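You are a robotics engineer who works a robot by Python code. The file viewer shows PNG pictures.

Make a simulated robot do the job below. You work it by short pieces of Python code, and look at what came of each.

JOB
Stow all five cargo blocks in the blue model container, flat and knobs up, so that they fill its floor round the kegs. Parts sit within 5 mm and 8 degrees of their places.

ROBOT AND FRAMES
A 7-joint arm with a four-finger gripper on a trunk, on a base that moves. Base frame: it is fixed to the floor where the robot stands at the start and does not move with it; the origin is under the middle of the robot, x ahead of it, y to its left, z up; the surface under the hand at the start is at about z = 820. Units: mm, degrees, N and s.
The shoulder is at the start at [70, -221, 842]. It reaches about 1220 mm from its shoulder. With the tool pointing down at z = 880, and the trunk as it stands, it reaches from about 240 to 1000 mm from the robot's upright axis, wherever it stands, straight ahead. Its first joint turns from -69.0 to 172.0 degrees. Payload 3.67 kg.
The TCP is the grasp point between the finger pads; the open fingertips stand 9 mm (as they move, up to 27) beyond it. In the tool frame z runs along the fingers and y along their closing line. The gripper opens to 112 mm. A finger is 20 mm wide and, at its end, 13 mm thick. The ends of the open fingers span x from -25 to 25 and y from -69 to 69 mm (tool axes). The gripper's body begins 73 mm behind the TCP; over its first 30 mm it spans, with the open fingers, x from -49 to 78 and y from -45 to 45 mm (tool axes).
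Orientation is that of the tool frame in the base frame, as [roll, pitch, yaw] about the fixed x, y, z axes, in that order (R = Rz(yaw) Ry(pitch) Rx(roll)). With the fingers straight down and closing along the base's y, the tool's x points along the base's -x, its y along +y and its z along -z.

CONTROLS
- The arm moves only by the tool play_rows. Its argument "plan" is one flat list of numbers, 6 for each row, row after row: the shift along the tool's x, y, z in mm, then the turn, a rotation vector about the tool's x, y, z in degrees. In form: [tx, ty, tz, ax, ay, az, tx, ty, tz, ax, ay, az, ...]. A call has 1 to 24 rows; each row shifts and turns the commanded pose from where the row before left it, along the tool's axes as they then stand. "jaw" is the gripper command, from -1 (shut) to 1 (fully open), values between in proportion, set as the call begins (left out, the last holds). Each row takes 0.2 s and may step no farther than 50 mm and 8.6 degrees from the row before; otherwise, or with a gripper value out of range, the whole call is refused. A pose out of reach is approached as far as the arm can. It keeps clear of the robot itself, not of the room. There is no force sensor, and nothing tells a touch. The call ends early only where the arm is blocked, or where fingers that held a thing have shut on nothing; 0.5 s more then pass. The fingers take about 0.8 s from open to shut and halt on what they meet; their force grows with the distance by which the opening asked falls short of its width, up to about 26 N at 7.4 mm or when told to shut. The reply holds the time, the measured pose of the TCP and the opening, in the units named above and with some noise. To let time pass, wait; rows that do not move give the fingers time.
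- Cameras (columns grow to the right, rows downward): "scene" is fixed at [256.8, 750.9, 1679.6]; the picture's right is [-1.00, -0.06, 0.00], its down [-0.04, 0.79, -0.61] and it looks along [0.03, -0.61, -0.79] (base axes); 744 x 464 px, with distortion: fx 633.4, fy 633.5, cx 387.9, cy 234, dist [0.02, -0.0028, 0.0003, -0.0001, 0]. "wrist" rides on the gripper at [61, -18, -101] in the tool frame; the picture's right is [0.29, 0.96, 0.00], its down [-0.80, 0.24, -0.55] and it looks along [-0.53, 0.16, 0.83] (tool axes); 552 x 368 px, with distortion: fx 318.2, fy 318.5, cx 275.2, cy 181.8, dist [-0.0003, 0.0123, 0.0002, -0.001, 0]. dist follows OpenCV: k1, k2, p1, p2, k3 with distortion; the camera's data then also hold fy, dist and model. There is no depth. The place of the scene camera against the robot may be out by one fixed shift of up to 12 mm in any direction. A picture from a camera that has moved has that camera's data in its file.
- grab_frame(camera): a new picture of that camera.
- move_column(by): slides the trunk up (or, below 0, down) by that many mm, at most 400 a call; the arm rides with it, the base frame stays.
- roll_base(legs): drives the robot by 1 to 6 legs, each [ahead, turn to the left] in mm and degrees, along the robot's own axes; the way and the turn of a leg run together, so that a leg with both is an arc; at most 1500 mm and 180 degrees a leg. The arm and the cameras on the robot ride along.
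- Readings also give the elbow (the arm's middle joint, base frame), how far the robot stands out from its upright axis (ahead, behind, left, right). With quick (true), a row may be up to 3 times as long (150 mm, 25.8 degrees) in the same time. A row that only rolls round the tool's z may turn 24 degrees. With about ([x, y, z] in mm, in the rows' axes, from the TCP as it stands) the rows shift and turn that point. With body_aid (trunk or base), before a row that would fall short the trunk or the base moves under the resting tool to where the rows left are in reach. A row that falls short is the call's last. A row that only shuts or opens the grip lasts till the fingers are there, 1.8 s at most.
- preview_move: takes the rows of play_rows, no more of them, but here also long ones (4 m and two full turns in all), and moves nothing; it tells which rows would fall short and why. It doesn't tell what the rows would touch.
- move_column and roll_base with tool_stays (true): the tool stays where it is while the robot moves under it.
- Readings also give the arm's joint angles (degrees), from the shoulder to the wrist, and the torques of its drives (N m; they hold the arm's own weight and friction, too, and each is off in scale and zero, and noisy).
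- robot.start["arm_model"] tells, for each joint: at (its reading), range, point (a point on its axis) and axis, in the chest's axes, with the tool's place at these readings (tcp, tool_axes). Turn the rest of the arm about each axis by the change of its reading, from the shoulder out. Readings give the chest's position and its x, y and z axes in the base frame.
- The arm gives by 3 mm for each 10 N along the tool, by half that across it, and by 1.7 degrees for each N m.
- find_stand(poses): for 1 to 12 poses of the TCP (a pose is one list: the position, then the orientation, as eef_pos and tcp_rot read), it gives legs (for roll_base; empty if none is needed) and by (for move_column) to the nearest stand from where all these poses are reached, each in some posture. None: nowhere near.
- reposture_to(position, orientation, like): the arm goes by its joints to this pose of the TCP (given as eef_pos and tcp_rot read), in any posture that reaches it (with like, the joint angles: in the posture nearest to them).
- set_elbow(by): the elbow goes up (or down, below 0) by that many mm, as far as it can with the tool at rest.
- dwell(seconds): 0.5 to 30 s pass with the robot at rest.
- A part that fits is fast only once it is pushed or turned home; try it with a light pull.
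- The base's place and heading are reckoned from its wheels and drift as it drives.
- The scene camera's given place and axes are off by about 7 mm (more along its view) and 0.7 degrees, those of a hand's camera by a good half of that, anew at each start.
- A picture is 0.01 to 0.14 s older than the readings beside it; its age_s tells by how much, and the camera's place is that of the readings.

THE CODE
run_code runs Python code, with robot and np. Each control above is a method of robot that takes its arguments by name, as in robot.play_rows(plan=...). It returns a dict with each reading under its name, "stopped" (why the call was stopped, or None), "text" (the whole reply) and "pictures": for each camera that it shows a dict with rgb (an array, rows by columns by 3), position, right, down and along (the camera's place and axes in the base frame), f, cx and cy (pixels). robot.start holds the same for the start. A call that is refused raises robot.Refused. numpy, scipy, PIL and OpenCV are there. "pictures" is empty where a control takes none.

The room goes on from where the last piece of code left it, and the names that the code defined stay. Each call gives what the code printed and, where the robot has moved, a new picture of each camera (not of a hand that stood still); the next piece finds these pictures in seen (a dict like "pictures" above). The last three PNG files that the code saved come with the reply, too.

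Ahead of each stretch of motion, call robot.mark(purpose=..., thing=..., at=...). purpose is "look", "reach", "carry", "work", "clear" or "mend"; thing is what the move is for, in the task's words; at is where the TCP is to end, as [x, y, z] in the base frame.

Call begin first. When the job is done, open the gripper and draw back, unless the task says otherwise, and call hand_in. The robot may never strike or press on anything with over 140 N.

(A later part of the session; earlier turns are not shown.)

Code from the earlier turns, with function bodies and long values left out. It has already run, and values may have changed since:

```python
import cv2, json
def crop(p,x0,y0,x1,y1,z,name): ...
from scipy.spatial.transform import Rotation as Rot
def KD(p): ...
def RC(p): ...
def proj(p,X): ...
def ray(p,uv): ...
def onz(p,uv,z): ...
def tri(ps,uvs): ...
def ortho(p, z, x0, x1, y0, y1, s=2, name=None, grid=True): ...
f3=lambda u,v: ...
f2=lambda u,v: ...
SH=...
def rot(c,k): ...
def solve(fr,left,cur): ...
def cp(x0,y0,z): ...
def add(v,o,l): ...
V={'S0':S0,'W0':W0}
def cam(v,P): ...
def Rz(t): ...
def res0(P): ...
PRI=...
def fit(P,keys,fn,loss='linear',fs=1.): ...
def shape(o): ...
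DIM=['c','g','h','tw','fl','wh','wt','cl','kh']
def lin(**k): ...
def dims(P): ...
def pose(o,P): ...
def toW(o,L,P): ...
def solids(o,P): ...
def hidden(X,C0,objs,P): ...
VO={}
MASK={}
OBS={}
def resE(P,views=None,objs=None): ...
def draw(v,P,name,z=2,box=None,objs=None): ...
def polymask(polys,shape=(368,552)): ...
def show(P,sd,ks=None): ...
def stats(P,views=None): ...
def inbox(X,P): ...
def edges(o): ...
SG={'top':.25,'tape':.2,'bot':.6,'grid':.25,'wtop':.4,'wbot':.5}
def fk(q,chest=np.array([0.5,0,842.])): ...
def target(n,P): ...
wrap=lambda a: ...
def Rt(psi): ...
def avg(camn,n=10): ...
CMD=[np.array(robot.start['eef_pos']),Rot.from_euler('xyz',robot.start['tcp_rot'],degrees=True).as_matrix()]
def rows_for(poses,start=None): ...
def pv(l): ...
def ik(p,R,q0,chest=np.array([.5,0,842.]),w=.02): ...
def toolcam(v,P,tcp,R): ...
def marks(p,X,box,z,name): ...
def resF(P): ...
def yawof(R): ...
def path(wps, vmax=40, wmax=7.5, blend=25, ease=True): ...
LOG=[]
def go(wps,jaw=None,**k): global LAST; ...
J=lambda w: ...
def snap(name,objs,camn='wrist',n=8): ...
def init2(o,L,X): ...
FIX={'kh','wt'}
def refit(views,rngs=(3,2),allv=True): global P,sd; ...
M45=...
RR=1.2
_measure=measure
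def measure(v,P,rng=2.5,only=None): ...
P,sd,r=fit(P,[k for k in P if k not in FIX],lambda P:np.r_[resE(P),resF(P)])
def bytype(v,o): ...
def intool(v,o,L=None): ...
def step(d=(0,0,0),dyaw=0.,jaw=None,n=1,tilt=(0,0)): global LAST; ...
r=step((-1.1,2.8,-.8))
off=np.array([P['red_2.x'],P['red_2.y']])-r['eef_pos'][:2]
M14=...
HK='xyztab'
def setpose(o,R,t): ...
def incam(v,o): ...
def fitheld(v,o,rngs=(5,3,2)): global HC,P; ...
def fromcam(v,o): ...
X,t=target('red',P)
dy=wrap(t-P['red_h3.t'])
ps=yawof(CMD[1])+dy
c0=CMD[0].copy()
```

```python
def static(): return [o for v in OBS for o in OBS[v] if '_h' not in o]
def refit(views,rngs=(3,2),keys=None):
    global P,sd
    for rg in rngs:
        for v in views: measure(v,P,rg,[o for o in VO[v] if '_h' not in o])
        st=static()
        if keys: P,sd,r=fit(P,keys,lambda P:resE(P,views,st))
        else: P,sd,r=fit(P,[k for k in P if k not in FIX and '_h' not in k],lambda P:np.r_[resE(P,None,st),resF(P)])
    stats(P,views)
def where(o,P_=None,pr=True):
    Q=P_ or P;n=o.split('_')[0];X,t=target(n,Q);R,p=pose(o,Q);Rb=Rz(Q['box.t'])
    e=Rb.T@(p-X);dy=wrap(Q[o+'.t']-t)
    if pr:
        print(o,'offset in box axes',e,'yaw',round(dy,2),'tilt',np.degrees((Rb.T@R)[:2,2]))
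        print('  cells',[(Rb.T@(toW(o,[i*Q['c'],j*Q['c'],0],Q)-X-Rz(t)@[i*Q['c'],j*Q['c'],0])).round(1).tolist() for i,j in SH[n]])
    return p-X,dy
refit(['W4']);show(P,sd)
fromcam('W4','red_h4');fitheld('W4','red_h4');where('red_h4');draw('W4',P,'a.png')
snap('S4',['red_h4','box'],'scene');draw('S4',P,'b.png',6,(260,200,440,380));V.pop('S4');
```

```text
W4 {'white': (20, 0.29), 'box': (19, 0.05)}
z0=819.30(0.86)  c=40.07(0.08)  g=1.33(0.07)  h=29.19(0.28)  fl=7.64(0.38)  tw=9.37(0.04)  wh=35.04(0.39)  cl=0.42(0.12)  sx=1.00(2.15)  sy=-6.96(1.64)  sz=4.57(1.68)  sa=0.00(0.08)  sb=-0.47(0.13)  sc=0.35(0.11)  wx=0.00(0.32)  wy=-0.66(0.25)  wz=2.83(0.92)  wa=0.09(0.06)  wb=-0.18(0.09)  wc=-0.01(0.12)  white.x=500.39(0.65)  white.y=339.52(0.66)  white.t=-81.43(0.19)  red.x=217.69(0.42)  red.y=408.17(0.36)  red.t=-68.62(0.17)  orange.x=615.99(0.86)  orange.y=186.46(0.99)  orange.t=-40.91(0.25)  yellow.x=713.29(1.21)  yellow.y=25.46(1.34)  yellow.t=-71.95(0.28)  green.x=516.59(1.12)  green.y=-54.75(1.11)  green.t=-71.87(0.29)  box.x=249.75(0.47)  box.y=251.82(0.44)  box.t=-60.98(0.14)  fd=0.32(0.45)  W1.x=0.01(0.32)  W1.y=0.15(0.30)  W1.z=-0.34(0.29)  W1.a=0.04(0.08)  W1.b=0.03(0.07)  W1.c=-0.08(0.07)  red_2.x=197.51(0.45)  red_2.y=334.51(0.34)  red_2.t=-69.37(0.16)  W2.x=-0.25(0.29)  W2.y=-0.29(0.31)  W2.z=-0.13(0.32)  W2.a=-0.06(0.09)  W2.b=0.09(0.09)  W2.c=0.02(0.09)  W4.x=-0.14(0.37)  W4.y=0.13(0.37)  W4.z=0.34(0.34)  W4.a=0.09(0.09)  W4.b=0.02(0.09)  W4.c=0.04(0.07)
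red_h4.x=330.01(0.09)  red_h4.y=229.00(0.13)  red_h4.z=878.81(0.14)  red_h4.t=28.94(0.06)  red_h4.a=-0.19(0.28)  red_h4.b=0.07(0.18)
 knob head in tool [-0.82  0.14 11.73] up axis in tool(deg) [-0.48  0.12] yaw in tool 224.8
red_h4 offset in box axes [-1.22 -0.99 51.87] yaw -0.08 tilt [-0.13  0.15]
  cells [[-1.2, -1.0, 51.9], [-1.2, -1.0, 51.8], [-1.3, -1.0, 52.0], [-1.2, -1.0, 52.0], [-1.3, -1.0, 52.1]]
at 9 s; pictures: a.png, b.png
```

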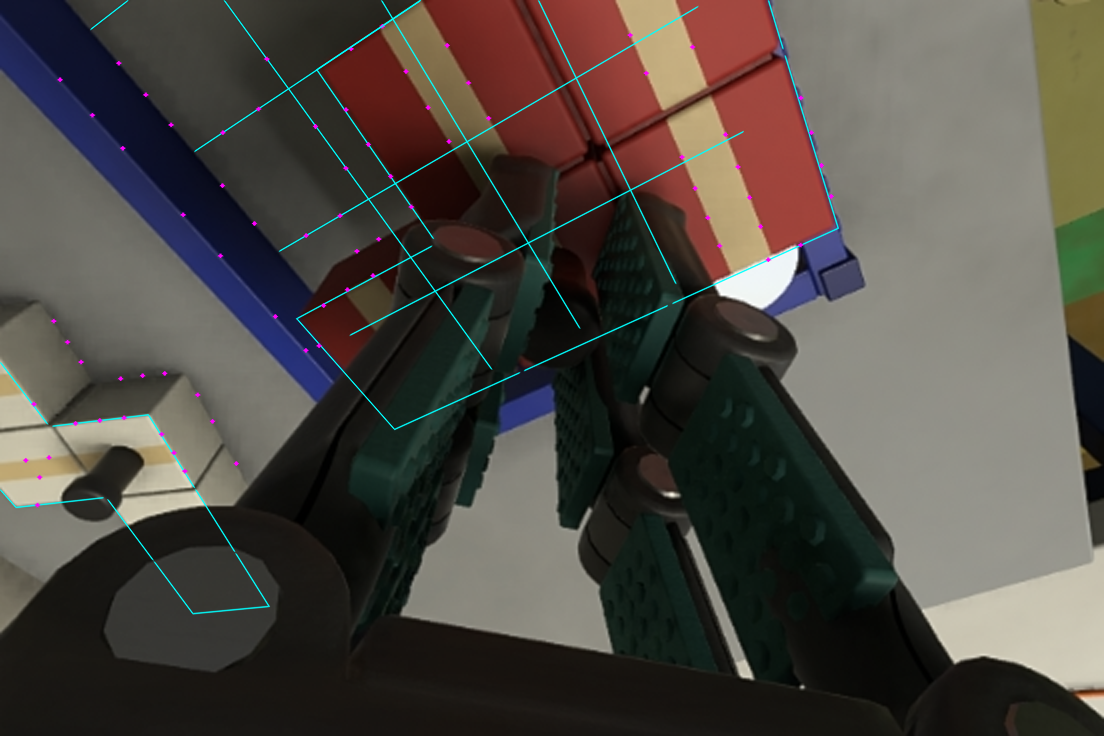

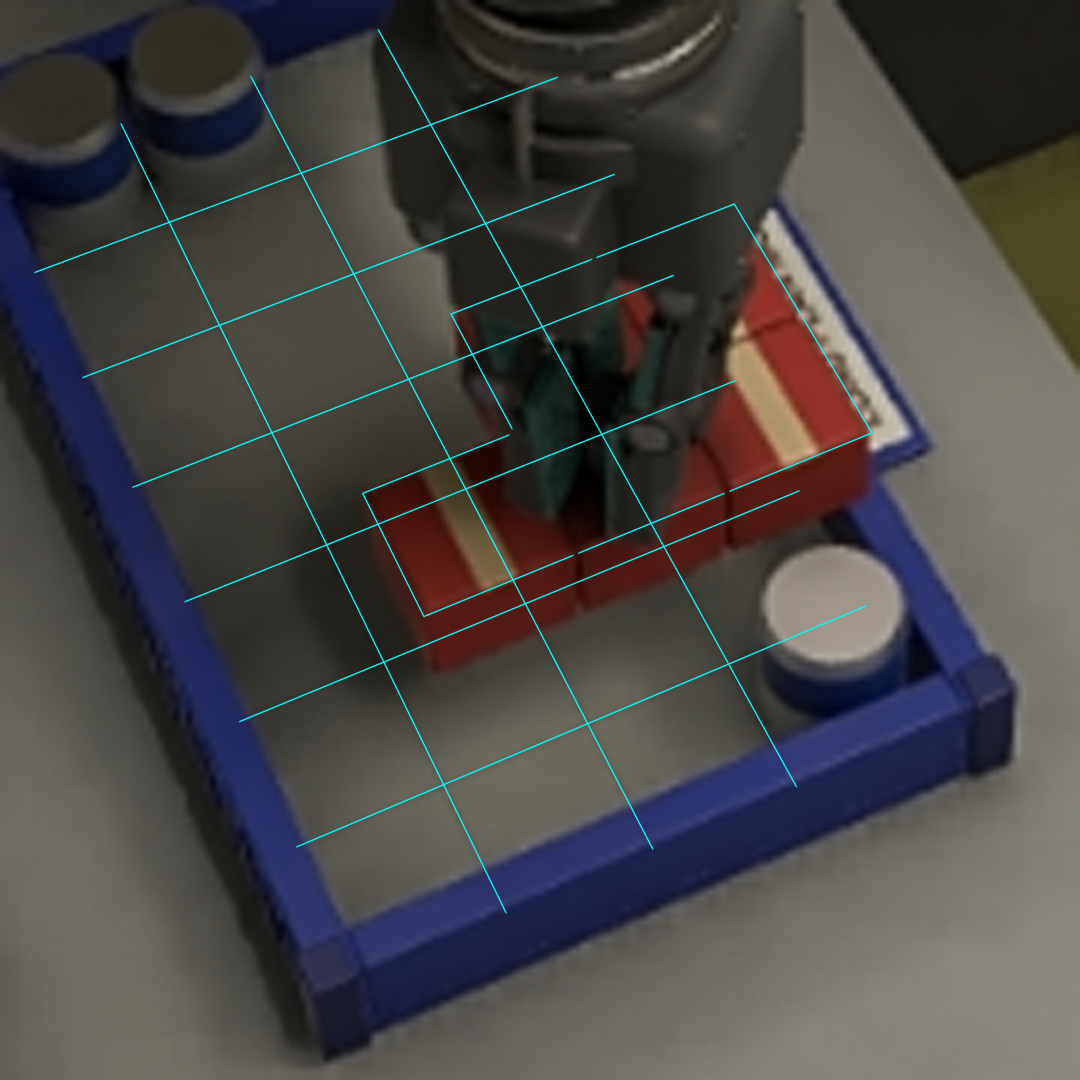

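```python
for v in V:
    if v[0]=='W':
        p=V[v];print(v,p['R'].T@(p['position']-p['tcp']),p.get('psd'),Rot.from_matrix(p['R'].T@RC(p)).as_rotvec(degrees=True))
for i in range(4):
    p=robot.grab_frame(camera='wrist')['pictures']['wrist'];print(p['position'],p['along']*100)
bytype('W4','white');bytype('W4','box');bytype('W4','red_h4');bytype('S0','box')
crop(V['W4'],0,135,130,270,7,'a.png')
```

```text
W0 [  60.97  -18.93 -101.13] None [-28.9  -21.48  70.94]
W1 [  59.78  -18.51 -101.18] [0. 0. 0.] [-28.95 -21.27  71.02]
W2 [  61.42  -17.27 -100.69] [0. 0. 0.] [-29.07 -21.41  70.94]
W3 [  61.67  -18.91 -101.28] [0. 0. 0.] [-28.9  -21.27  71.  ]
W4 [  60.6   -18.69 -101.04] [0. 0. 0.] [-28.79 -21.48  71.06]
[ 331.2  164.2 1042.1] [ -0.38  55.62 -83.11]
[ 331.2  164.2 1042.1] [ -0.38  55.62 -83.11]
[ 331.2  164.2 1042.1] [ -0.38  55.62 -83.11]
[ 331.2  164.2 1042.1] [ -0.38  55.62 -83.11]
W4 white top [ 0.06 -0.04 -0.04 -0.36 -0.66 -0.44 -0.03 -0.66]
W4 white bot [-0.34 -0.53 -0.38  0.41  0.41  0.43  0.18  0.24  0.07]
W4 white tape [-0.03  0.03  0.05]
W4 box grid [-0.04 -0.02  0.04 -0.02  0.12  0.17  0.06]
W4 box wbot [ 0.04 -0.   -0.13 -0.21 -0.24]
W4 box wtop [-0.06 -0.05 -0.04  0.   -0.08 -0.04 -0.1 ]
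W4 red_h4 top [-0.59 -0.97 -0.8   0.55 -1.36 -1.26 -1.25 -1.28  0.11  0.15  0.69  0.    0.09 -0.04  0.09  0.81]
W4 red_h4 bot [-0.44 -0.42]
W4 red_h4 tape [ 0.03 -0.   -0.04  0.05 -0.03 -0.11 -0.07 -0.11  0.02 -0.02 -0.08  0.02 -0.05 -0.1  -0.01 -0.06 -0.1 ]
S0 box grid [ 0.12  0.14  0.3  -0.13 -0.17 -0.08 -0.07  0.15  0.17  0.12  0.17 -0.07 -0.05 -0.16 -0.27  0.01 -0.14 -0.12 -0.05 -0.07 -0.18 -0.16 -0.19 -0.13 -0.13 -0.02
  0.01 -0.01  0.07  0.08  0.06  0.19  0.13  0.11  0.18  0.28]
S0 box wbot [ 0.    0.03 -0.05 -0.11 -0.16 -0.05]
S0 box wtop [-0.11  0.56 -0.06  0.49 -0.05  0.54  0.02  0.41 -0.01  0.4   0.23  0.26  0.46  0.11 -0.35  0.04 -0.36 -0.03  0.01]
at 9 s; pictures: a.png
```

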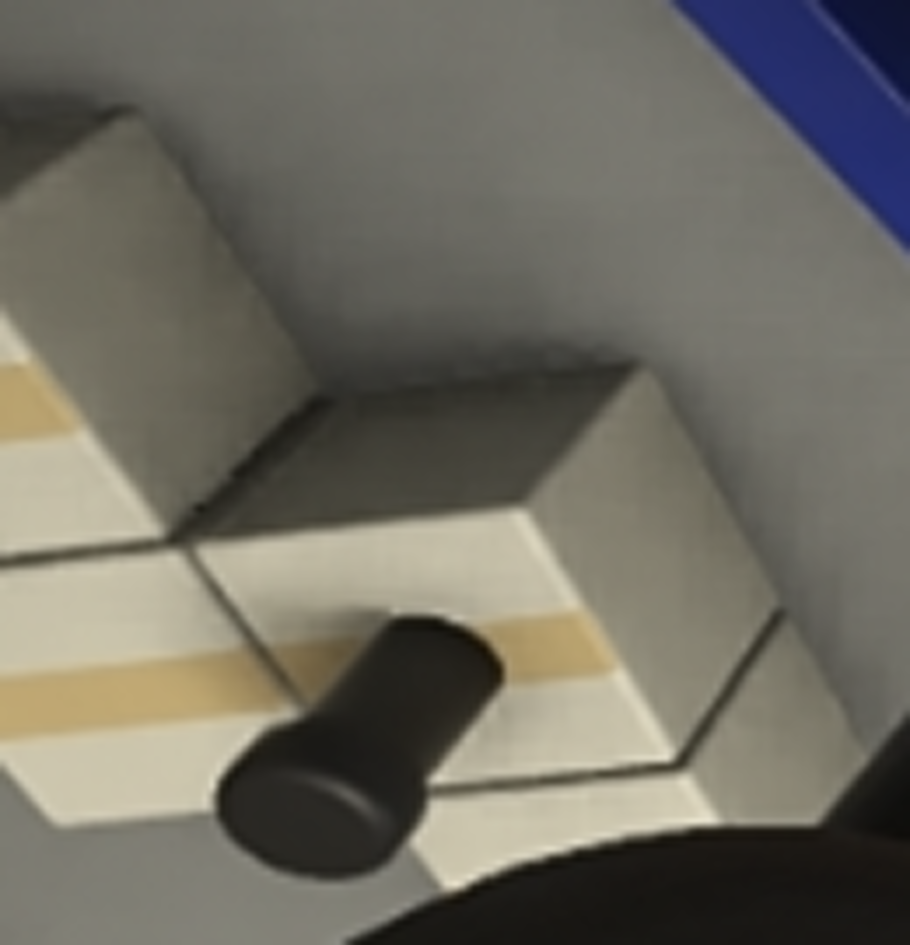

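```python
Ws=[v for v in V if v[0]=='W']
TC=np.mean([V[v]['R'].T@(V[v]['position']-V[v]['tcp']) for v in Ws],0);RCt=Rot.from_matrix([V[v]['R'].T@RC(V[v]) for v in Ws]).mean().as_matrix()
def toolof(p): R=RC(p)@RCt.T; return p['position']-R@TC,R
for v in Ws:
    p=V[v];p['tcp'],p['R']=toolof(p)
    if 'cmd' in p: print(v,p['tcp']-p['cmd'][0],Rot.from_matrix(p['R']@p['cmd'][1].T).as_rotvec(degrees=True))
def snap(name,objs,camn='wrist',n=8,mask=None):
    p=avg(camn,n);p['cmd']=(CMD[0].copy(),CMD[1].copy());V[name]=p;VO[name]=list(objs)
    if mask is not None: MASK[name]=mask
    if camn=='wrist':
        p['tcp'],p['R']=toolof(p);print(name,'tool by camera - cmd',p['tcp']-CMD[0],Rot.from_matrix(p['R']@CMD[1].T).as_rotvec(degrees=True))
        for k in 'xyz':P[name+'.'+k]=0.;PRI[name+'.'+k]=(0,.4)
        for k in 'abc':P[name+'.'+k]=0.;PRI[name+'.'+k]=(0,.1)
    return p
DIM.append('tl');P['tl']=37.
_edges2=edges
def edges(o):
    E=_edges2(o)
    if o!='box':
        S=shape(o)
        for i,j in S:
            for b in(-1,1):
                if (i,j+b) in S: E.append(('tend',np.array([lin(c=i,tw=b*.45),lin(c=j,tl=b/2),lin(h=1.007)]),np.array([lin(c=i,tw=-b*.45),lin(c=j,tl=b/2),lin(h=1.007)])))
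    return E
SG.update(tend=.2,top=.5,tape=.15,bot=1.,grid=.15,wtop=.3,wbot=.4)
OBS.clear();P['c']=40.;
refit(['S0','W0','W1','W2','W4'],(2,1.5));show(P,sd)
fromcam('W4','red_h4');fitheld('W4','red_h4',(2,1.5));where('red_h4');bytype('W4','red_h4')
fromcam('W3','red_h3');fitheld('W3','red_h3',(2,1.5));bytype('W3','red_h3');bytype('W2','red_2')
```

```text
W1 [0.08 0.16 1.17] [-0.07 -0.11  0.1 ]
W2 [ 1.85 -0.47  0.06] [-0.14 -0.28  0.15]
W3 [ 0.9  -0.82  0.53] [-0.09 -0.08  0.12]
W4 [ 0.38 -0.96  0.22] [ 0.17 -0.08 -0.1 ]
S0 {'white': (21, 0.06), 'green': (22, 0.14), 'yellow': (19, 0.08), 'orange': (19, 0.05), 'red': (23, 0.07), 'box': (61, 0.11)}
W0 {'white': (20, 0.15), 'orange': (4, 0.25), 'red': (25, 0.08), 'box': (12, 0.07)}
W1 {'box': (5, 0.08), 'red_2': (35, 0.07)}
W2 {'box': (1, 0.11), 'red_2': (30, 0.04)}
W4 {'white': (20, 0.17), 'box': (19, 0.04)}
z0=819.21(0.89)  c=40.11(0.07)  g=1.33(0.10)  h=29.00(0.40)  fl=7.45(0.46)  tw=9.37(0.03)  wh=34.92(0.47)  cl=0.35(0.09)  sx=2.29(1.89)  sy=-5.22(1.66)  sz=5.86(1.57)  sa=0.10(0.08)  sb=-0.57(0.12)  sc=0.30(0.11)  wx=-0.65(0.31)  wy=-0.67(0.25)  wz=2.89(0.90)  wa=0.12(0.06)  wb=-0.12(0.08)  wc=-0.09(0.11)  white.x=500.27(0.64)  white.y=339.38(0.63)  white.t=-81.20(0.21)  red.x=217.77(0.44)  red.y=407.64(0.35)  red.t=-68.54(0.17)  orange.x=616.29(0.86)  orange.y=186.53(1.00)  orange.t=-40.87(0.25)  yellow.x=713.98(1.22)  yellow.y=25.35(1.29)  yellow.t=-71.94(0.28)  green.x=517.38(1.12)  green.y=-55.07(1.05)  green.t=-71.80(0.30)  box.x=249.90(0.46)  box.y=251.39(0.41)  box.t=-60.88(0.13)  fd=0.22(0.44)  W1.x=-0.15(0.31)  W1.y=0.26(0.30)  W1.z=-0.42(0.28)  W1.a=-0.00(0.07)  W1.b=0.03(0.07)  W1.c=-0.04(0.06)  red_2.x=197.46(0.43)  red_2.y=333.89(0.33)  red_2.t=-69.30(0.15)  W2.x=0.05(0.27)  W2.y=-0.30(0.30)  W2.z=-0.13(0.31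)  W2.a=-0.05(0.09)  W2.b=0.11(0.08)  W2.c=-0.04(0.08)  W4.x=-0.34(0.36)  W4.y=-0.01(0.36)  W4.z=0.38(0.32)  W4.a=0.05(0.09)  W4.b=0.03(0.09)  W4.c=0.04(0.07)  tl=38.16(0.10)
red_h4.x=330.37(0.10)  red_h4.y=228.63(0.15)  red_h4.z=879.19(0.21)  red_h4.t=28.97(0.05)  red_h4.a=0.14(0.29)  red_h4.b=0.40(0.24)
 knob head in tool [-0.34 -0.24 11.48] up axis in tool(deg) [-0.2  -0.41] yaw in tool 224.67
red_h4 offset in box axes [-1.12 -0.94 52.53] yaw -0.15 tilt [0.32 0.28]
  cells [[-1.1, -0.9, 52.5], [-1.0, -0.9, 52.3], [-1.2, -0.9, 52.7], [-1.1, -1.1, 52.3], [-1.2, -1.1, 52.5]]
W4 red_h4 top [-0.26 -0.12  0.1  -1.18 -1.09 -1.08 -1.04  0.1   0.16 -0.01  0.09  0.02  1.37]
W4 red_h4 bot [-0.18 -0.16]
W4 red_h4 tend [-0.11 -0.05]
W4 red_h4 tape [ 0.07  0.03  0.    0.04 -0.04 -0.02  0.   -0.04 -0.07 -0.04 -0.02 -0.07 -0.02  0.01  0.04  0.02  0.  ]
red_h3.x=196.81(0.14)  red_h3.y=335.41(0.10)  red_h3.z=819.27(0.20)  red_h3.t=-68.58(0.05)  red_h3.a=0.06(0.21)  red_h3.b=-0.04(0.28)
 knob head in tool [-0.18 -0.23 11.46] up axis in tool(deg) [-0.09 -0.12] yaw in tool 224.7
W3 red_h3 top [ 0.05 -0.1  -0.07 -0.07 -0.05 -0.03 -0.05 -0.04  0.25 -0.6  -0.16 -0.14 -0.15 -0.14  0.66]
W3 red_h3 bot [-0.02 -0.04 -0.01]
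W3 red_h3 tend [-0.13 -0.03]
W3 red_h3 tape [ 0.01  0.02 -0.02 -0.05 -0.08  0.01 -0.01 -0.02 -0.07 -0.02 -0.02 -0.03 -0.03  0.01  0.    0.01  0.02]
W2 red_2 top [-0.82 -0.37 -0.49 -0.23  0.03  0.01  0.02 -0.02 -0.61 -0.13 -0.13  0.7 ]
W2 red_2 tend [-0.07 -0.17  0.18 -0.04]
W2 red_2 tape [-0.04  0.02 -0.02  0.01 -0.02 -0.04 -0.05 -0.04 -0.01 -0.04 -0.   -0.03 -0.02 -0.02]
at 9 s; pictures: none, as the robot has not moved
```

```python
def boxv(a,b,z): return Rz(P['box.t'])@np.array([a,b,z],float)
NV=[4];PLACED=[];TABLE=['white','orange','yellow','green']
def look(n,mask=None,img='a.png',full=False):
    NV[0]+=1;v='W%d'%NV[0];o='%s_h%d'%(n,NV[0])
    snap(v,[o,'box']+PLACED+TABLE,mask=M14 if mask is None else mask);fromcam(v,o)
    refit([v],(3,2),None if full else [v+'.'+k for k in 'xyzabc']);show(P,sd,[v+'.'+k for k in 'xyzabc'])
    fromcam(v,o);fitheld(v,o,(4,2,1.5));e=where(o);draw(v,P,img,objs=[o]+PLACED+['box']);return e
step(boxv(1.1,.9,-21),.15,n=2)
e,dy=look('red')
```

```text
t 10.1 pos [331.2, 228.3, 920.6] err [-0.57 -0.26  0.6 ] roterr [ 0.32  0.01 -0.25] w 13.7 q [112.9, 0.9, 111.1, 115.0, 119.9, 98.0, -133.0] tq [47.12, 4.77, 14.07, -11.01, -0.2, -0.17, -0.34]
W5 tool by camera - cmd [-2.03 -1.54  0.61] [ 0.34 -0.04 -0.24]
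W5 {'white': (13, 0.57), 'box': (23, 0.03)}
W5.x=1.09(0.24)  W5.y=0.21(0.24)  W5.z=-0.11(0.23)  W5.a=-0.05(0.06)  W5.b=-0.12(0.07)  W5.c=-0.02(0.05)
red_h5.x=331.38(0.12)  red_h5.y=227.88(0.18)  red_h5.z=858.23(0.26)  red_h5.t=28.89(0.05)  red_h5.a=0.64(0.35)  red_h5.b=-0.13(0.24)
 knob head in tool [-0.16 -0.11 11.23] up axis in tool(deg) [ 0.33 -0.13] yaw in tool 224.7
red_h5 offset in box axes [ 0.03 -0.43 31.57] yaw -0.24 tilt [ 0.5  -0.43]
  cells [[0.0, -0.4, 31.6], [0.2, -0.4, 31.9], [-0.1, -0.4, 31.3], [0.0, -0.6, 31.2], [-0.1, -0.6, 30.9]]
at 10 s; pictures: scene, wrist, a.png
```

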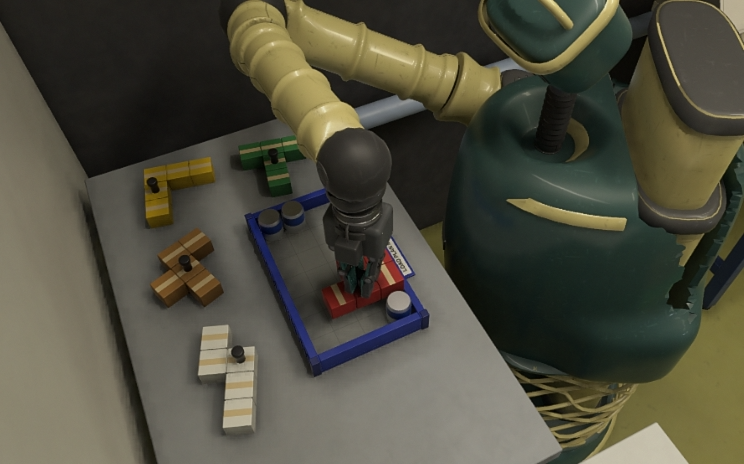

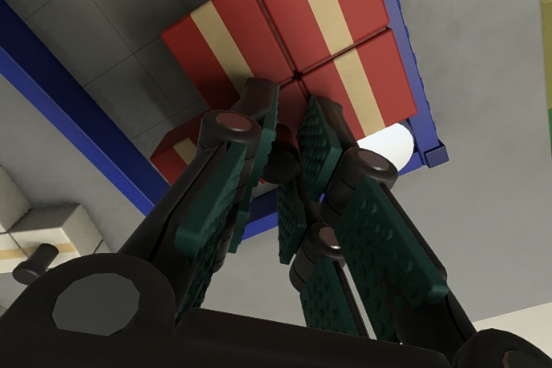

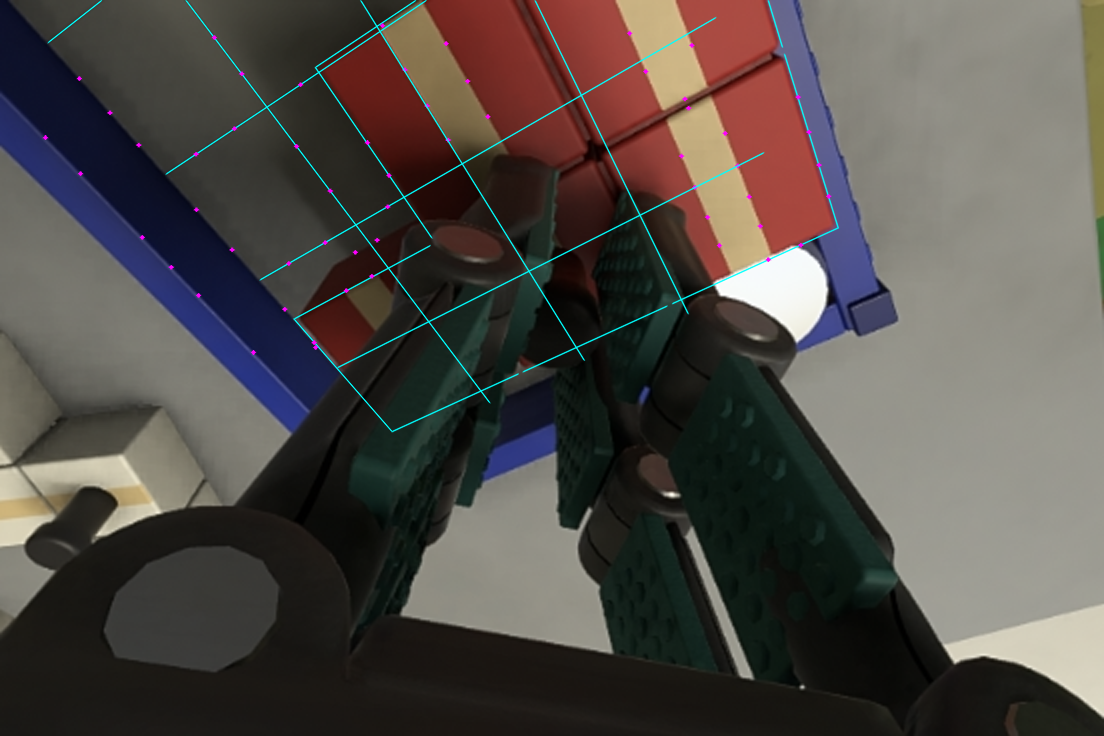

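```python
for k in list(PRI):
    if k[0]=='W' and k[-1] in 'xyz': PRI[k]=(0,.6)
_snap=snap
def snap(name,objs,camn='wrist',n=8,mask=None):
    p=_snap(name,objs,camn,n,mask)
    if camn=='wrist':
        d=(np.array(LAST['eef_pos'])-p['tcp'])/2
        for k,x in zip('xyz',d): PRI[name+'.'+k]=(x,.6);P[name+'.'+k]=x
    return p
def seq(ds,jaw=None):
    # ds: cumulative (shift, yaw) from the commanded pose, one row each
    global LAST
    ch=[(CMD[0]+np.array(d,float),Rz(y)@CMD[1]) for d,y in ds]
    LAST=r=robot.play_rows(plan=rows_for(ch),**({} if jaw is None else {'jaw':float(jaw)}))
    CMD[:]=ch[-1]; LOG.append((CMD[0].copy(),CMD[1].copy(),{a:b for a,b in r.items() if a!='pictures'}))
    Rm=Rot.from_euler('xyz',r['tcp_rot'],degrees=True).as_matrix()
    print('t',r['t'],'pos',r['eef_pos'],'err',r['eef_pos']-CMD[0],'roterr',Rot.from_matrix(Rm@CMD[1].T).as_rotvec(degrees=True),'w',r['width'],'tq',r['joint torques'])
    if r['stopped']: print('STOPPED',r['text']); raise RuntimeError('stopped')
def insert(a,b,dy,H): seq([(boxv(a,b,-z),dy) for z in(2,6,11,18,25,H-2,H) if z<=H])
insert(0,.4,.2,31.3)
e,dy=look('red')
```

```text
t 11.9 pos [331.9, 229.5, 889.4] err [-0.22  0.74  0.7 ] roterr [-0.1   0.03  0.05] w 13.9 tq [46.37, 3.22, 12.93, -9.93, -0.42, -0.39, -0.34]
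W6 tool by camera - cmd [ 1.62 -1.68  0.83] [-0.19  0.09 -0.01]
W6 {'white': (5, 0.49), 'box': (24, 0.31)}
W6.x=-0.98(0.25)  W6.y=0.70(0.24)  W6.z=-0.77(0.18)  W6.a=0.08(0.08)  W6.b=-0.07(0.08)  W6.c=-0.08(0.06)
red_h6.x=333.10(0.10)  red_h6.y=228.33(0.17)  red_h6.z=826.27(0.21)  red_h6.t=29.30(0.05)  red_h6.a=0.13(0.32)  red_h6.b=-0.03(0.22)
 knob head in tool [-0.33 -0.02 11.58] up axis in tool(deg) [ 0.25 -0.02] yaw in tool 224.67
red_h6 offset in box axes [ 0.47  1.3  -0.39] yaw 0.17 tilt [ 0.1  -0.09]
  cells [[0.5, 1.3, -0.4], [0.3, 1.3, -0.3], [0.6, 1.3, -0.5], [0.5, 1.4, -0.5], [0.6, 1.4, -0.5]]
at 12 s; pictures: scene, wrist, a.png
```

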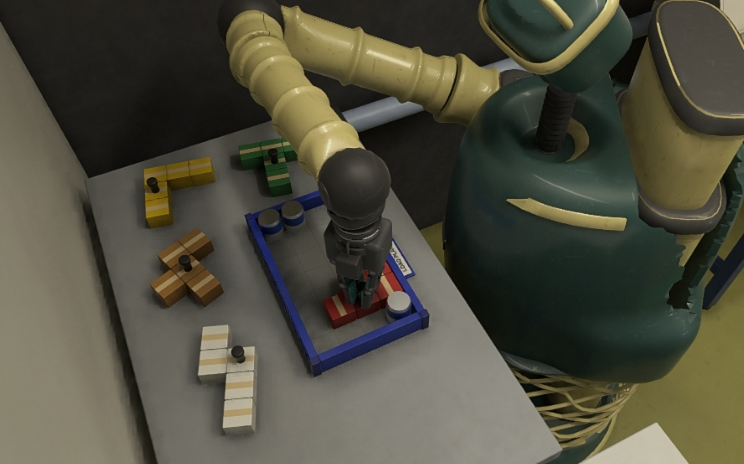

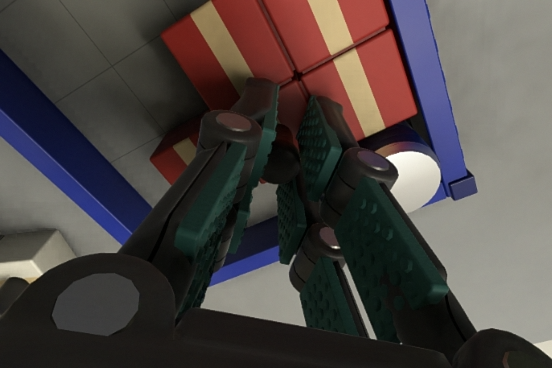

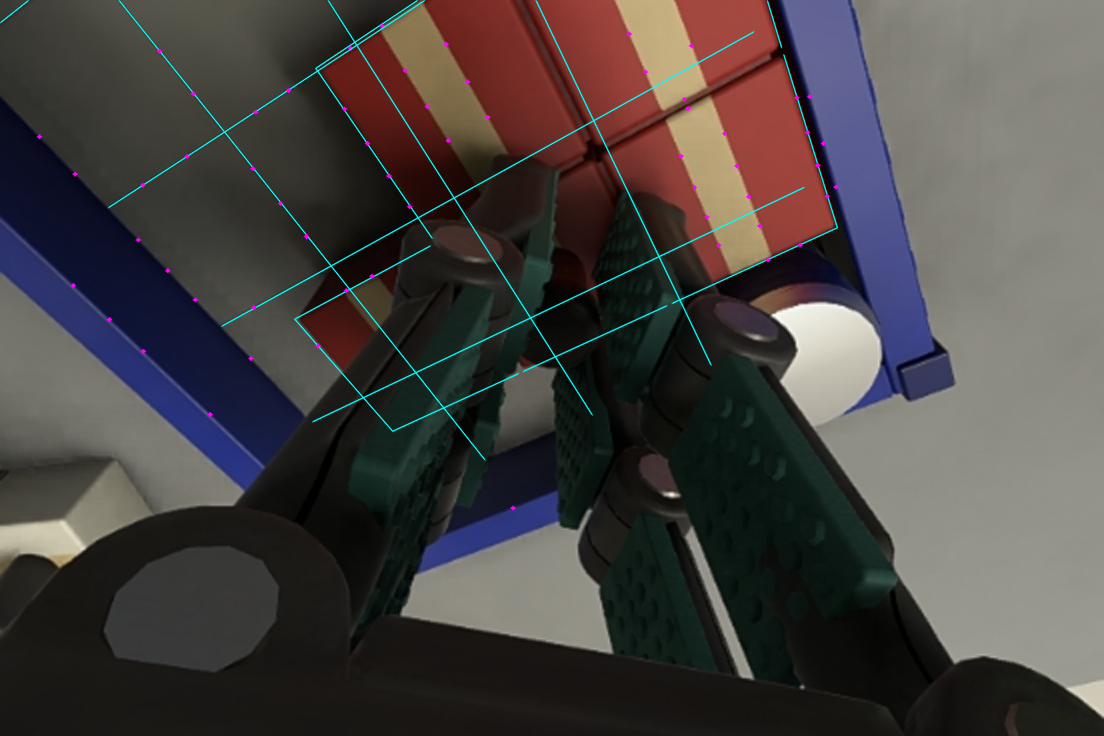

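```python
refit(['W4','W5','W6'],(3,2));show(P,sd,[k for k in sd if k[0]!='W'])
for v in('W5','W6'):
    o='red_h'+v[1:];fromcam(v,o);fitheld(v,o,(2,1.5));where(o)
bytype('W6','box');crop(V['W6'],340,0,490,215,5,'a.png')
q=cam('W6',P)
for z in(48,50,52,54): print(z,inbox(onz(q,[(440.5,175),(406,151),(405,212.5)],P['z0']+z),P)[:,:2].ravel())
```

```text
W4 {'white': (20, 0.18), 'box': (19, 0.08), 'red_h4': (34, 1.07)}
W5 {'white': (13, 0.45), 'box': (21, 0.06), 'red_h5': (33, 0.93)}
W6 {'white': (5, 0.29), 'box': (24, 0.25), 'red_h6': (34, 1.2)}
z0=820.14(0.81)  c=40.07(0.07)  g=1.34(0.10)  h=28.90(0.29)  fl=7.60(0.33)  tw=9.37(0.03)  wh=34.83(0.35)  cl=0.31(0.07)  sx=2.29(1.83)  sy=-5.49(1.64)  sz=6.07(1.58)  sa=0.13(0.08)  sb=-0.53(0.11)  sc=0.34(0.11)  wx=-0.52(0.31)  wy=-0.66(0.25)  wz=2.46(0.84)  wa=0.12(0.05)  wb=-0.18(0.08)  wc=-0.06(0.11)  white.x=499.76(0.52)  white.y=338.85(0.55)  white.t=-81.24(0.20)  red.x=217.54(0.40)  red.y=407.33(0.35)  red.t=-68.59(0.17)  orange.x=615.51(0.75)  orange.y=185.95(0.89)  orange.t=-40.90(0.24)  yellow.x=713.01(1.12)  yellow.y=24.76(1.15)  yellow.t=-71.97(0.27)  green.x=516.47(1.03)  green.y=-55.47(0.95)  green.t=-71.85(0.29)  box.x=249.42(0.39)  box.y=251.22(0.39)  box.t=-60.93(0.13)  fd=0.41(0.42)  red_2.x=197.16(0.40)  red_2.y=333.75(0.37)  red_2.t=-69.38(0.14)  tl=38.13(0.10)
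red_h5.x=331.02(0.12)  red_h5.y=227.77(0.18)  red_h5.z=858.93(0.26)  red_h5.t=28.84(0.05)  red_h5.a=0.68(0.35)  red_h5.b=-0.07(0.24)
 knob head in tool [ 0.1  -0.21 10.74] up axis in tool(deg) [ 0.33 -0.12] yaw in tool 224.76
red_h5 offset in box axes [ 0.03 -0.19 31.19] yaw -0.23 tilt [ 0.56 -0.39]
  cells [[0.0, -0.2, 31.2], [0.2, -0.2, 31.5], [-0.1, -0.2, 30.9], [0.0, -0.3, 30.8], [-0.1, -0.3, 30.5]]
red_h6.x=332.61(0.10)  red_h6.y=228.12(0.17)  red_h6.z=827.15(0.21)  red_h6.t=29.27(0.05)  red_h6.a=0.15(0.32)  red_h6.b=-0.04(0.22)
 knob head in tool [-0.06 -0.12 11.08] up axis in tool(deg) [0.27 0.  ] yaw in tool 224.73
red_h6 offset in box axes [ 0.51  1.37 -0.6 ] yaw 0.2 tilt [ 0.11 -0.11]
  cells [[0.5, 1.4, -0.6], [0.4, 1.4, -0.5], [0.6, 1.4, -0.7], [0.5, 1.5, -0.7], [0.6, 1.5, -0.7]]
W6 box grid [-0.52  0.15  0.1  -0.   -0.05  0.36  0.27  0.23  0.18  0.09]
W6 box wbot [-0.05 -0.17 -0.27 -0.28 -0.39 -0.5 ]
W6 box wtop [ 0.38  0.3   0.26 -0.19 -0.24 -0.23 -0.27 -0.37]
48 [15.08  3.35 34.18 13.53  1.53 23.12]
50 [16.77  3.83 35.55 13.85  3.45 23.27]
52 [18.46  4.31 36.92 14.16  5.36 23.43]
54 [20.14  4.79 38.29 14.47  7.27 23.58]
at 12 s; pictures: a.png
```

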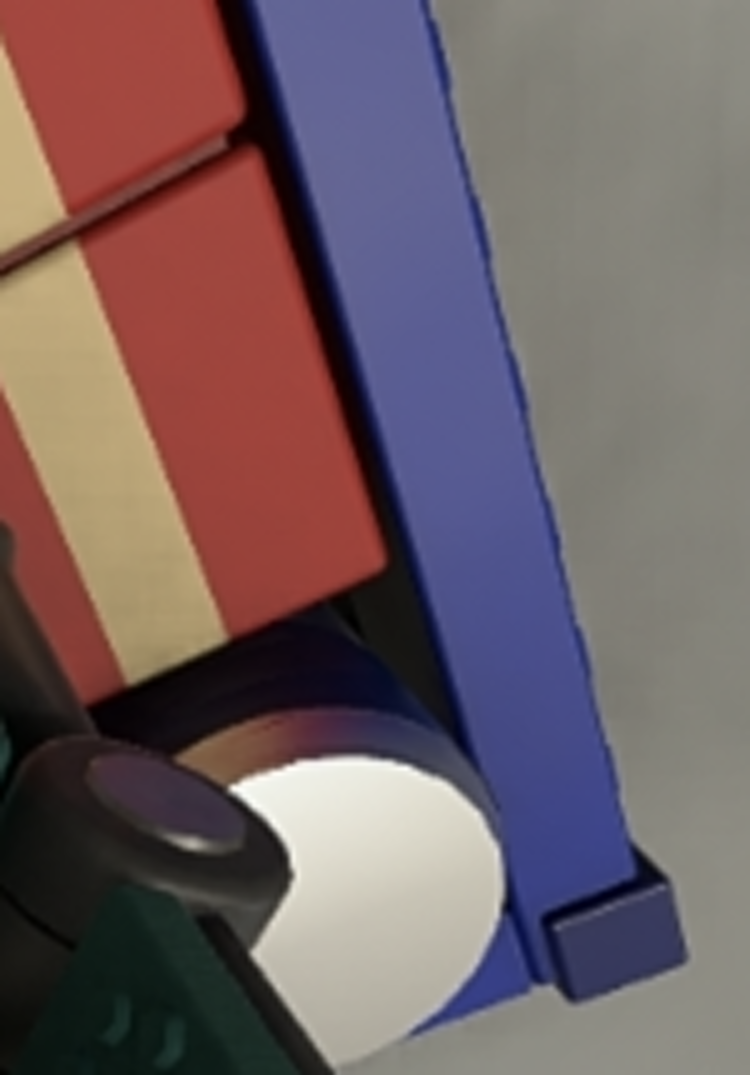

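```python
step(boxv(-.5,-1.5,.2),-.15)
e,dy=look('red')
for n,pp in(('yellow',(120,135,150)),('white',(143,200,233))):
  for p0 in pp:
    X,t=target(n,P);p1=p0+wrap(t-P[n+'.t']);x,y=P[n+'.x'],P[n+'.y'];print(n,p0,p1)
    pv([((CMD[0][0],CMD[0][1],940),254),((x,y,940),p0),((x,y,880),p0),((x,y,965),p0),((X[0],X[1],965),p1),((X[0],X[1],888),p1)])
```

```text
t 12.3 pos [331.4, 229.9, 889.4] err [0.84 1.43 0.5 ] roterr [-0.1   0.03  0.2 ] w 13.9 q [111.3, 0.7, 109.0, 116.8, 117.9, 96.5, -132.8] tq [46.32, 3.01, 13.06, -9.04, 0.18, -0.08, -0.4]
W7 tool by camera - cmd [ 1.   -0.58  1.86] [-0.25  0.04  0.19]
W7 {'white': (6, 0.64), 'box': (24, 0.24)}
W7.x=0.13(0.25)  W7.y=0.46(0.23)  W7.z=-1.77(0.17)  W7.a=0.07(0.08)  W7.b=-0.09(0.08)  W7.c=-0.10(0.05)
red_h7.x=332.19(0.10)  red_h7.y=228.66(0.16)  red_h7.z=827.12(0.20)  red_h7.t=29.29(0.05)  red_h7.a=0.23(0.30)  red_h7.b=-0.18(0.22)
 knob head in tool [-0.04 -0.06 11.06] up axis in tool(deg) [0.43 0.02] yaw in tool 224.71
red_h7 offset in box axes [-0.17  1.27 -0.62] yaw 0.21 tilt [ 0.11 -0.27]
  cells [[-0.2, 1.3, -0.6], [-0.3, 1.3, -0.4], [-0.0, 1.3, -0.8], [-0.2, 1.4, -0.7], [-0.0, 1.4, -0.9]]
yellow 120 221.03993010120473
every row is in reach
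yellow 135 236.03993010120473
every row is in reach
yellow 150 251.03993010120473
every row is in reach
white 143 73.31123913287115
every row is in reach
white 200 130.31123913287115
every row is in reach
white 233 163.31123913287115
every row is in reach
at 12 s; pictures: scene, wrist, a.png
```

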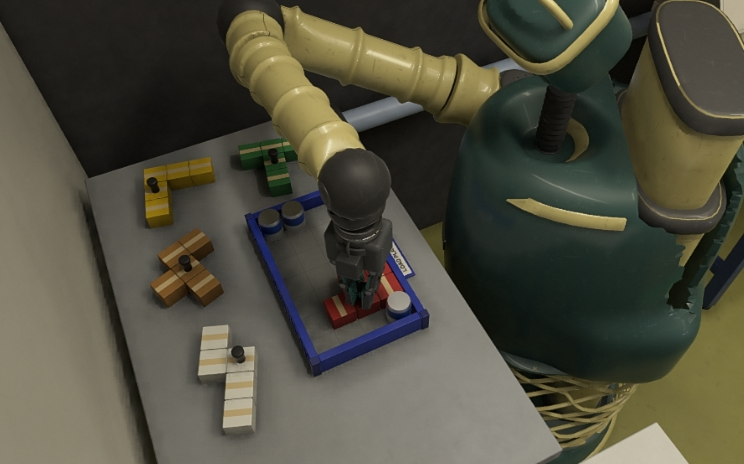

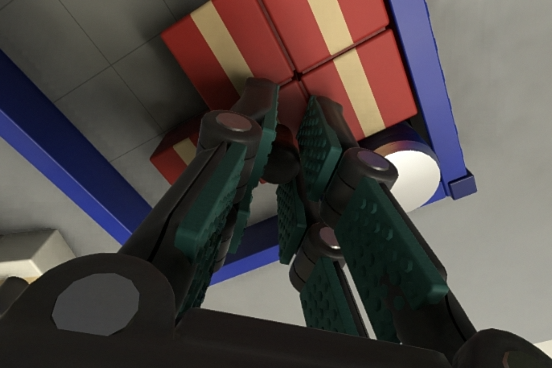

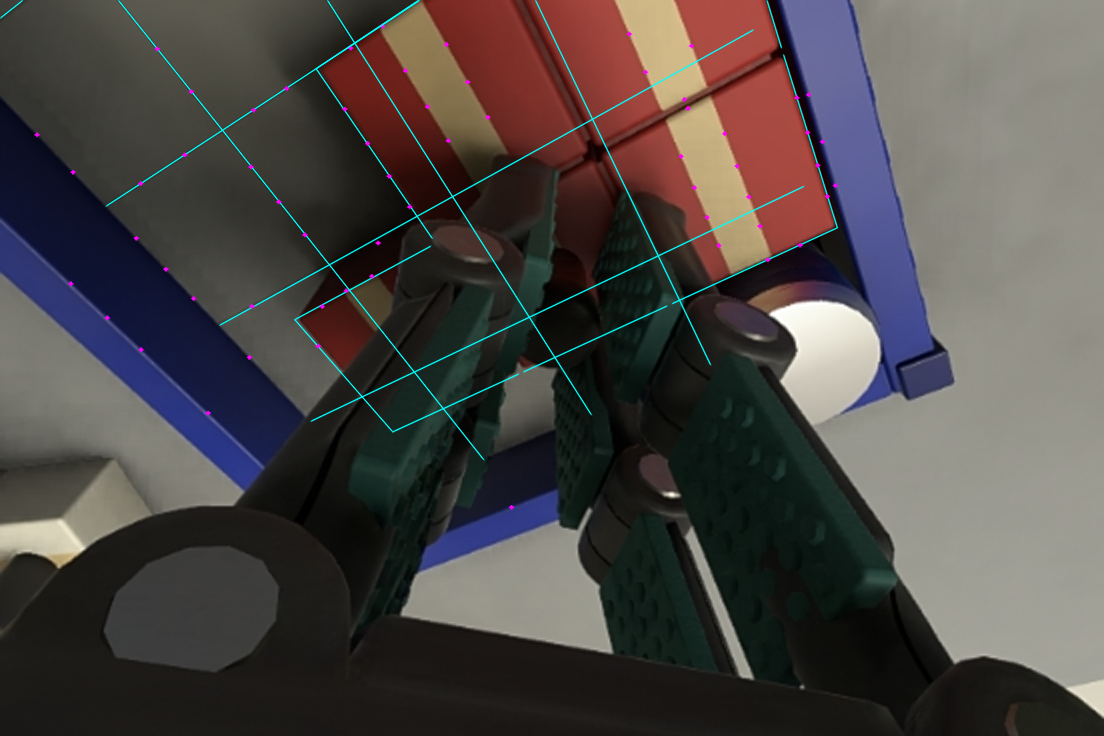

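```python
step(boxv(.2,-1.7,.5),-.1)
e,dy=look('red')
```

```text
t 12.8 pos [330.3, 227.4, 889.1] err [ 1.13 -0.07 -0.3 ] roterr [-0.19  0.06  0.3 ] w 13.9 q [111.3, 0.7, 109.1, 117.0, 118.0, 96.5, -132.6] tq [47.04, 2.91, 14.41, -8.32, 0.48, -0.25, -0.38]
W8 tool by camera - cmd [2.47 0.39 0.88] [-0.32 -0.1   0.18]
W8 {'white': (5, 0.35), 'box': (24, 0.24)}
W8.x=-1.21(0.25)  W8.y=-0.40(0.24)  W8.z=-1.46(0.18)  W8.a=0.10(0.08)  W8.b=-0.01(0.08)  W8.c=-0.05(0.05)
red_h8.x=330.73(0.10)  red_h8.y=227.67(0.16)  red_h8.z=827.16(0.21)  red_h8.t=29.17(0.05)  red_h8.a=0.20(0.30)  red_h8.b=0.14(0.24)
 knob head in tool [ 0.01 -0.34 10.87] up axis in tool(deg) [ 0.34 -0.36] yaw in tool 224.76
red_h8 offset in box axes [-0.01 -0.49 -0.58] yaw 0.1 tilt [0.25 0.02]
  cells [[-0.0, -0.5, -0.6], [-0.1, -0.5, -0.6], [0.1, -0.5, -0.6], [-0.0, -0.4, -0.8], [0.1, -0.4, -0.7]]
at 13 s; pictures: scene, wrist, a.png
```

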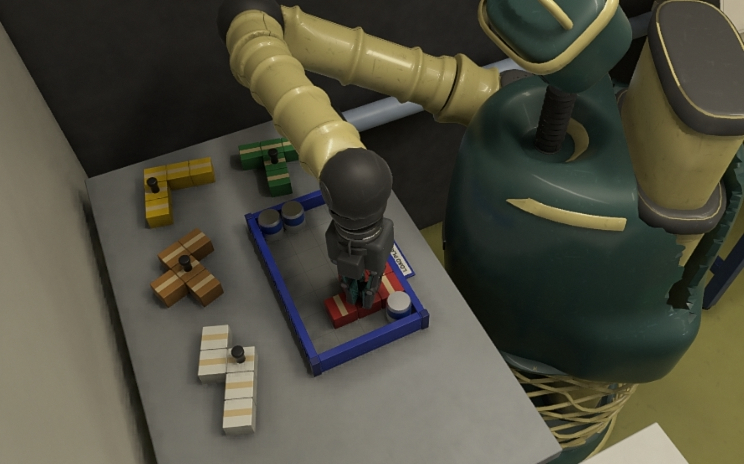

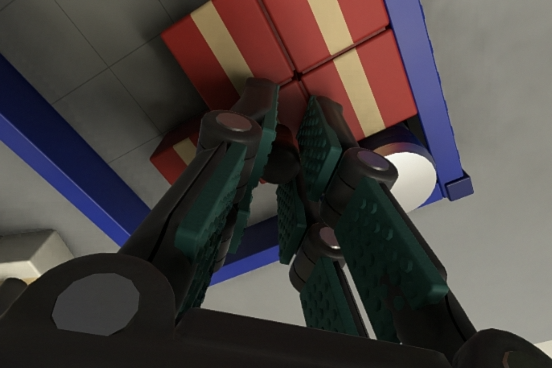

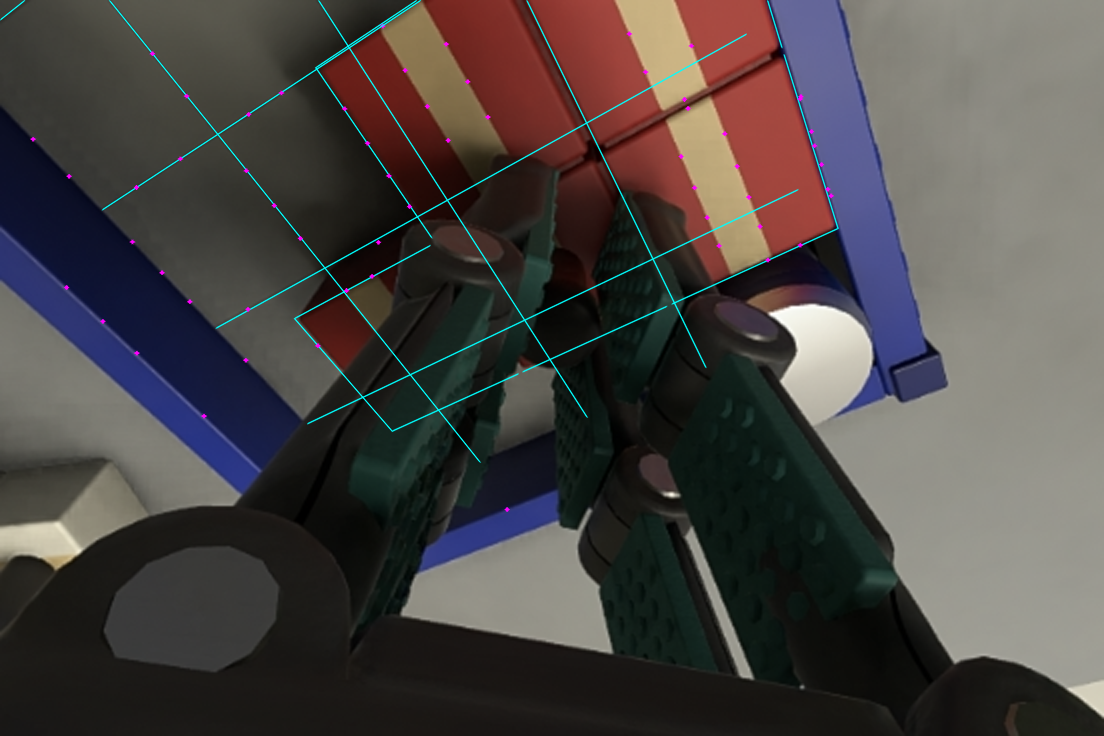

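```python
def release(n,w=28):
    o='%s_h%d'%(n,NV[0]);c=CMD[0].copy()
    robot.mark(purpose='clear',thing=n+' cargo block',at=[c[0],c[1],940])
    step(jaw=J(w))
    for k in 'xyt':P[n+'_in.'+k]=P[o+'.'+k]
    PLACED.append(n+'_in')
def hover(n,psi,z=916):
    c=CMD[0].copy();x,y=P[n+'.x'],P[n+'.y']
    ps=path([((c[0],c[1],950),CMD[1]),((x,y,950),psi),((x,y,z),psi)],blend=25,vmax=48,wmax=8.3)
    k=next(i for i,p in enumerate(ps) if p[0][2]>c[2]+30)
    robot.mark(purpose='reach',thing=n+' cargo block',at=[x,y,881])
    go([((c[0],c[1],950),CMD[1]),((x,y,950),psi),((x,y,z),psi)],blend=25,vmax=48,wmax=8.3)
for v in('W7',): OBS.pop(v);FIX.update(v+'.'+k for k in 'xyzabc')
release('red',32)
hover('yellow',153)
NV[0]+=1;snap('W9',['box']+PLACED+TABLE);draw('W9',P,'a.png',objs=['yellow'])
snap('S9',['box']+PLACED+TABLE,'scene');draw('S9',P,'b.png',3,(120,110,540,464))
```

```text
t 13.4 pos [328.3, 227.8, 889.6] err [-0.87  0.33  0.2 ] roterr [-0.19  0.06  0.3 ] w 31.9 q [111.4, 0.7, 109.1, 117.1, 118.0, 96.5, -132.5] tq [47.07, 4.03, 14.15, -10.41, -0.09, -0.1, -0.4]
STOPPED t: 16.8
eef_pos: [541.5, 128.8, 948.7]
tcp_rot: [180.0, -0.4, -163.9]
width: 31.9
joint angles: [119.1, 17.8, 96.3, 104.1, 121.2, 97.3, -106.1]
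joint torques: [53.47, 1.57, 14.4, -10.91, -0.16, -0.22, -0.42]
elbow: [513.1, -344.2, 1093.3]
joints allow a turn about the tool's z of: [310.0, -70.0]
trunk travel left (down, up): [-290.0, 550.0]
robot x, y, heading: [-1.0, 1.5, 0.3]
stands out: [618.0, 280.0, 300.0, 417.0]
chest position: [0.1, -0.3, 842.0]
chest axes: [[1.0, 0.0029, -0.0002], [-0.0029, 1.0, 0.0004], [0.0002, -0.0004, 1.0]]
stopped in row 11: the arm was blocked; the commanded pose is now the measured one
Traceback (most recent call last):
  File "code26", line 16, in <module>
    hover('yellow',153)
    ~~~~~^^^^^^^^^^^^^^
  File "code26", line 13, in hover
    go([((c[0],c[1],950),CMD[1]),((x,y,950),psi),((x,y,z),psi)],blend=25,vmax=48,wmax=8.3)
    ~~^^^^^^^^^^^^^^^^^^^^^^^^^^^^^^^^^^^^^^^^^^^^^^^^^^^^^^^^^^^^^^^^^^^^^^^^^^^^^^^^^^^^
  File "code11", line 38, in go
    if r['stopped']: print('STOPPED',r['text']); raise RuntimeError('stopped')
                                                 ^^^^^^^^^^^^^^^^^^^^^^^^^^^^^
RuntimeError: stopped
at 17 s; pictures: scene, wrist
```

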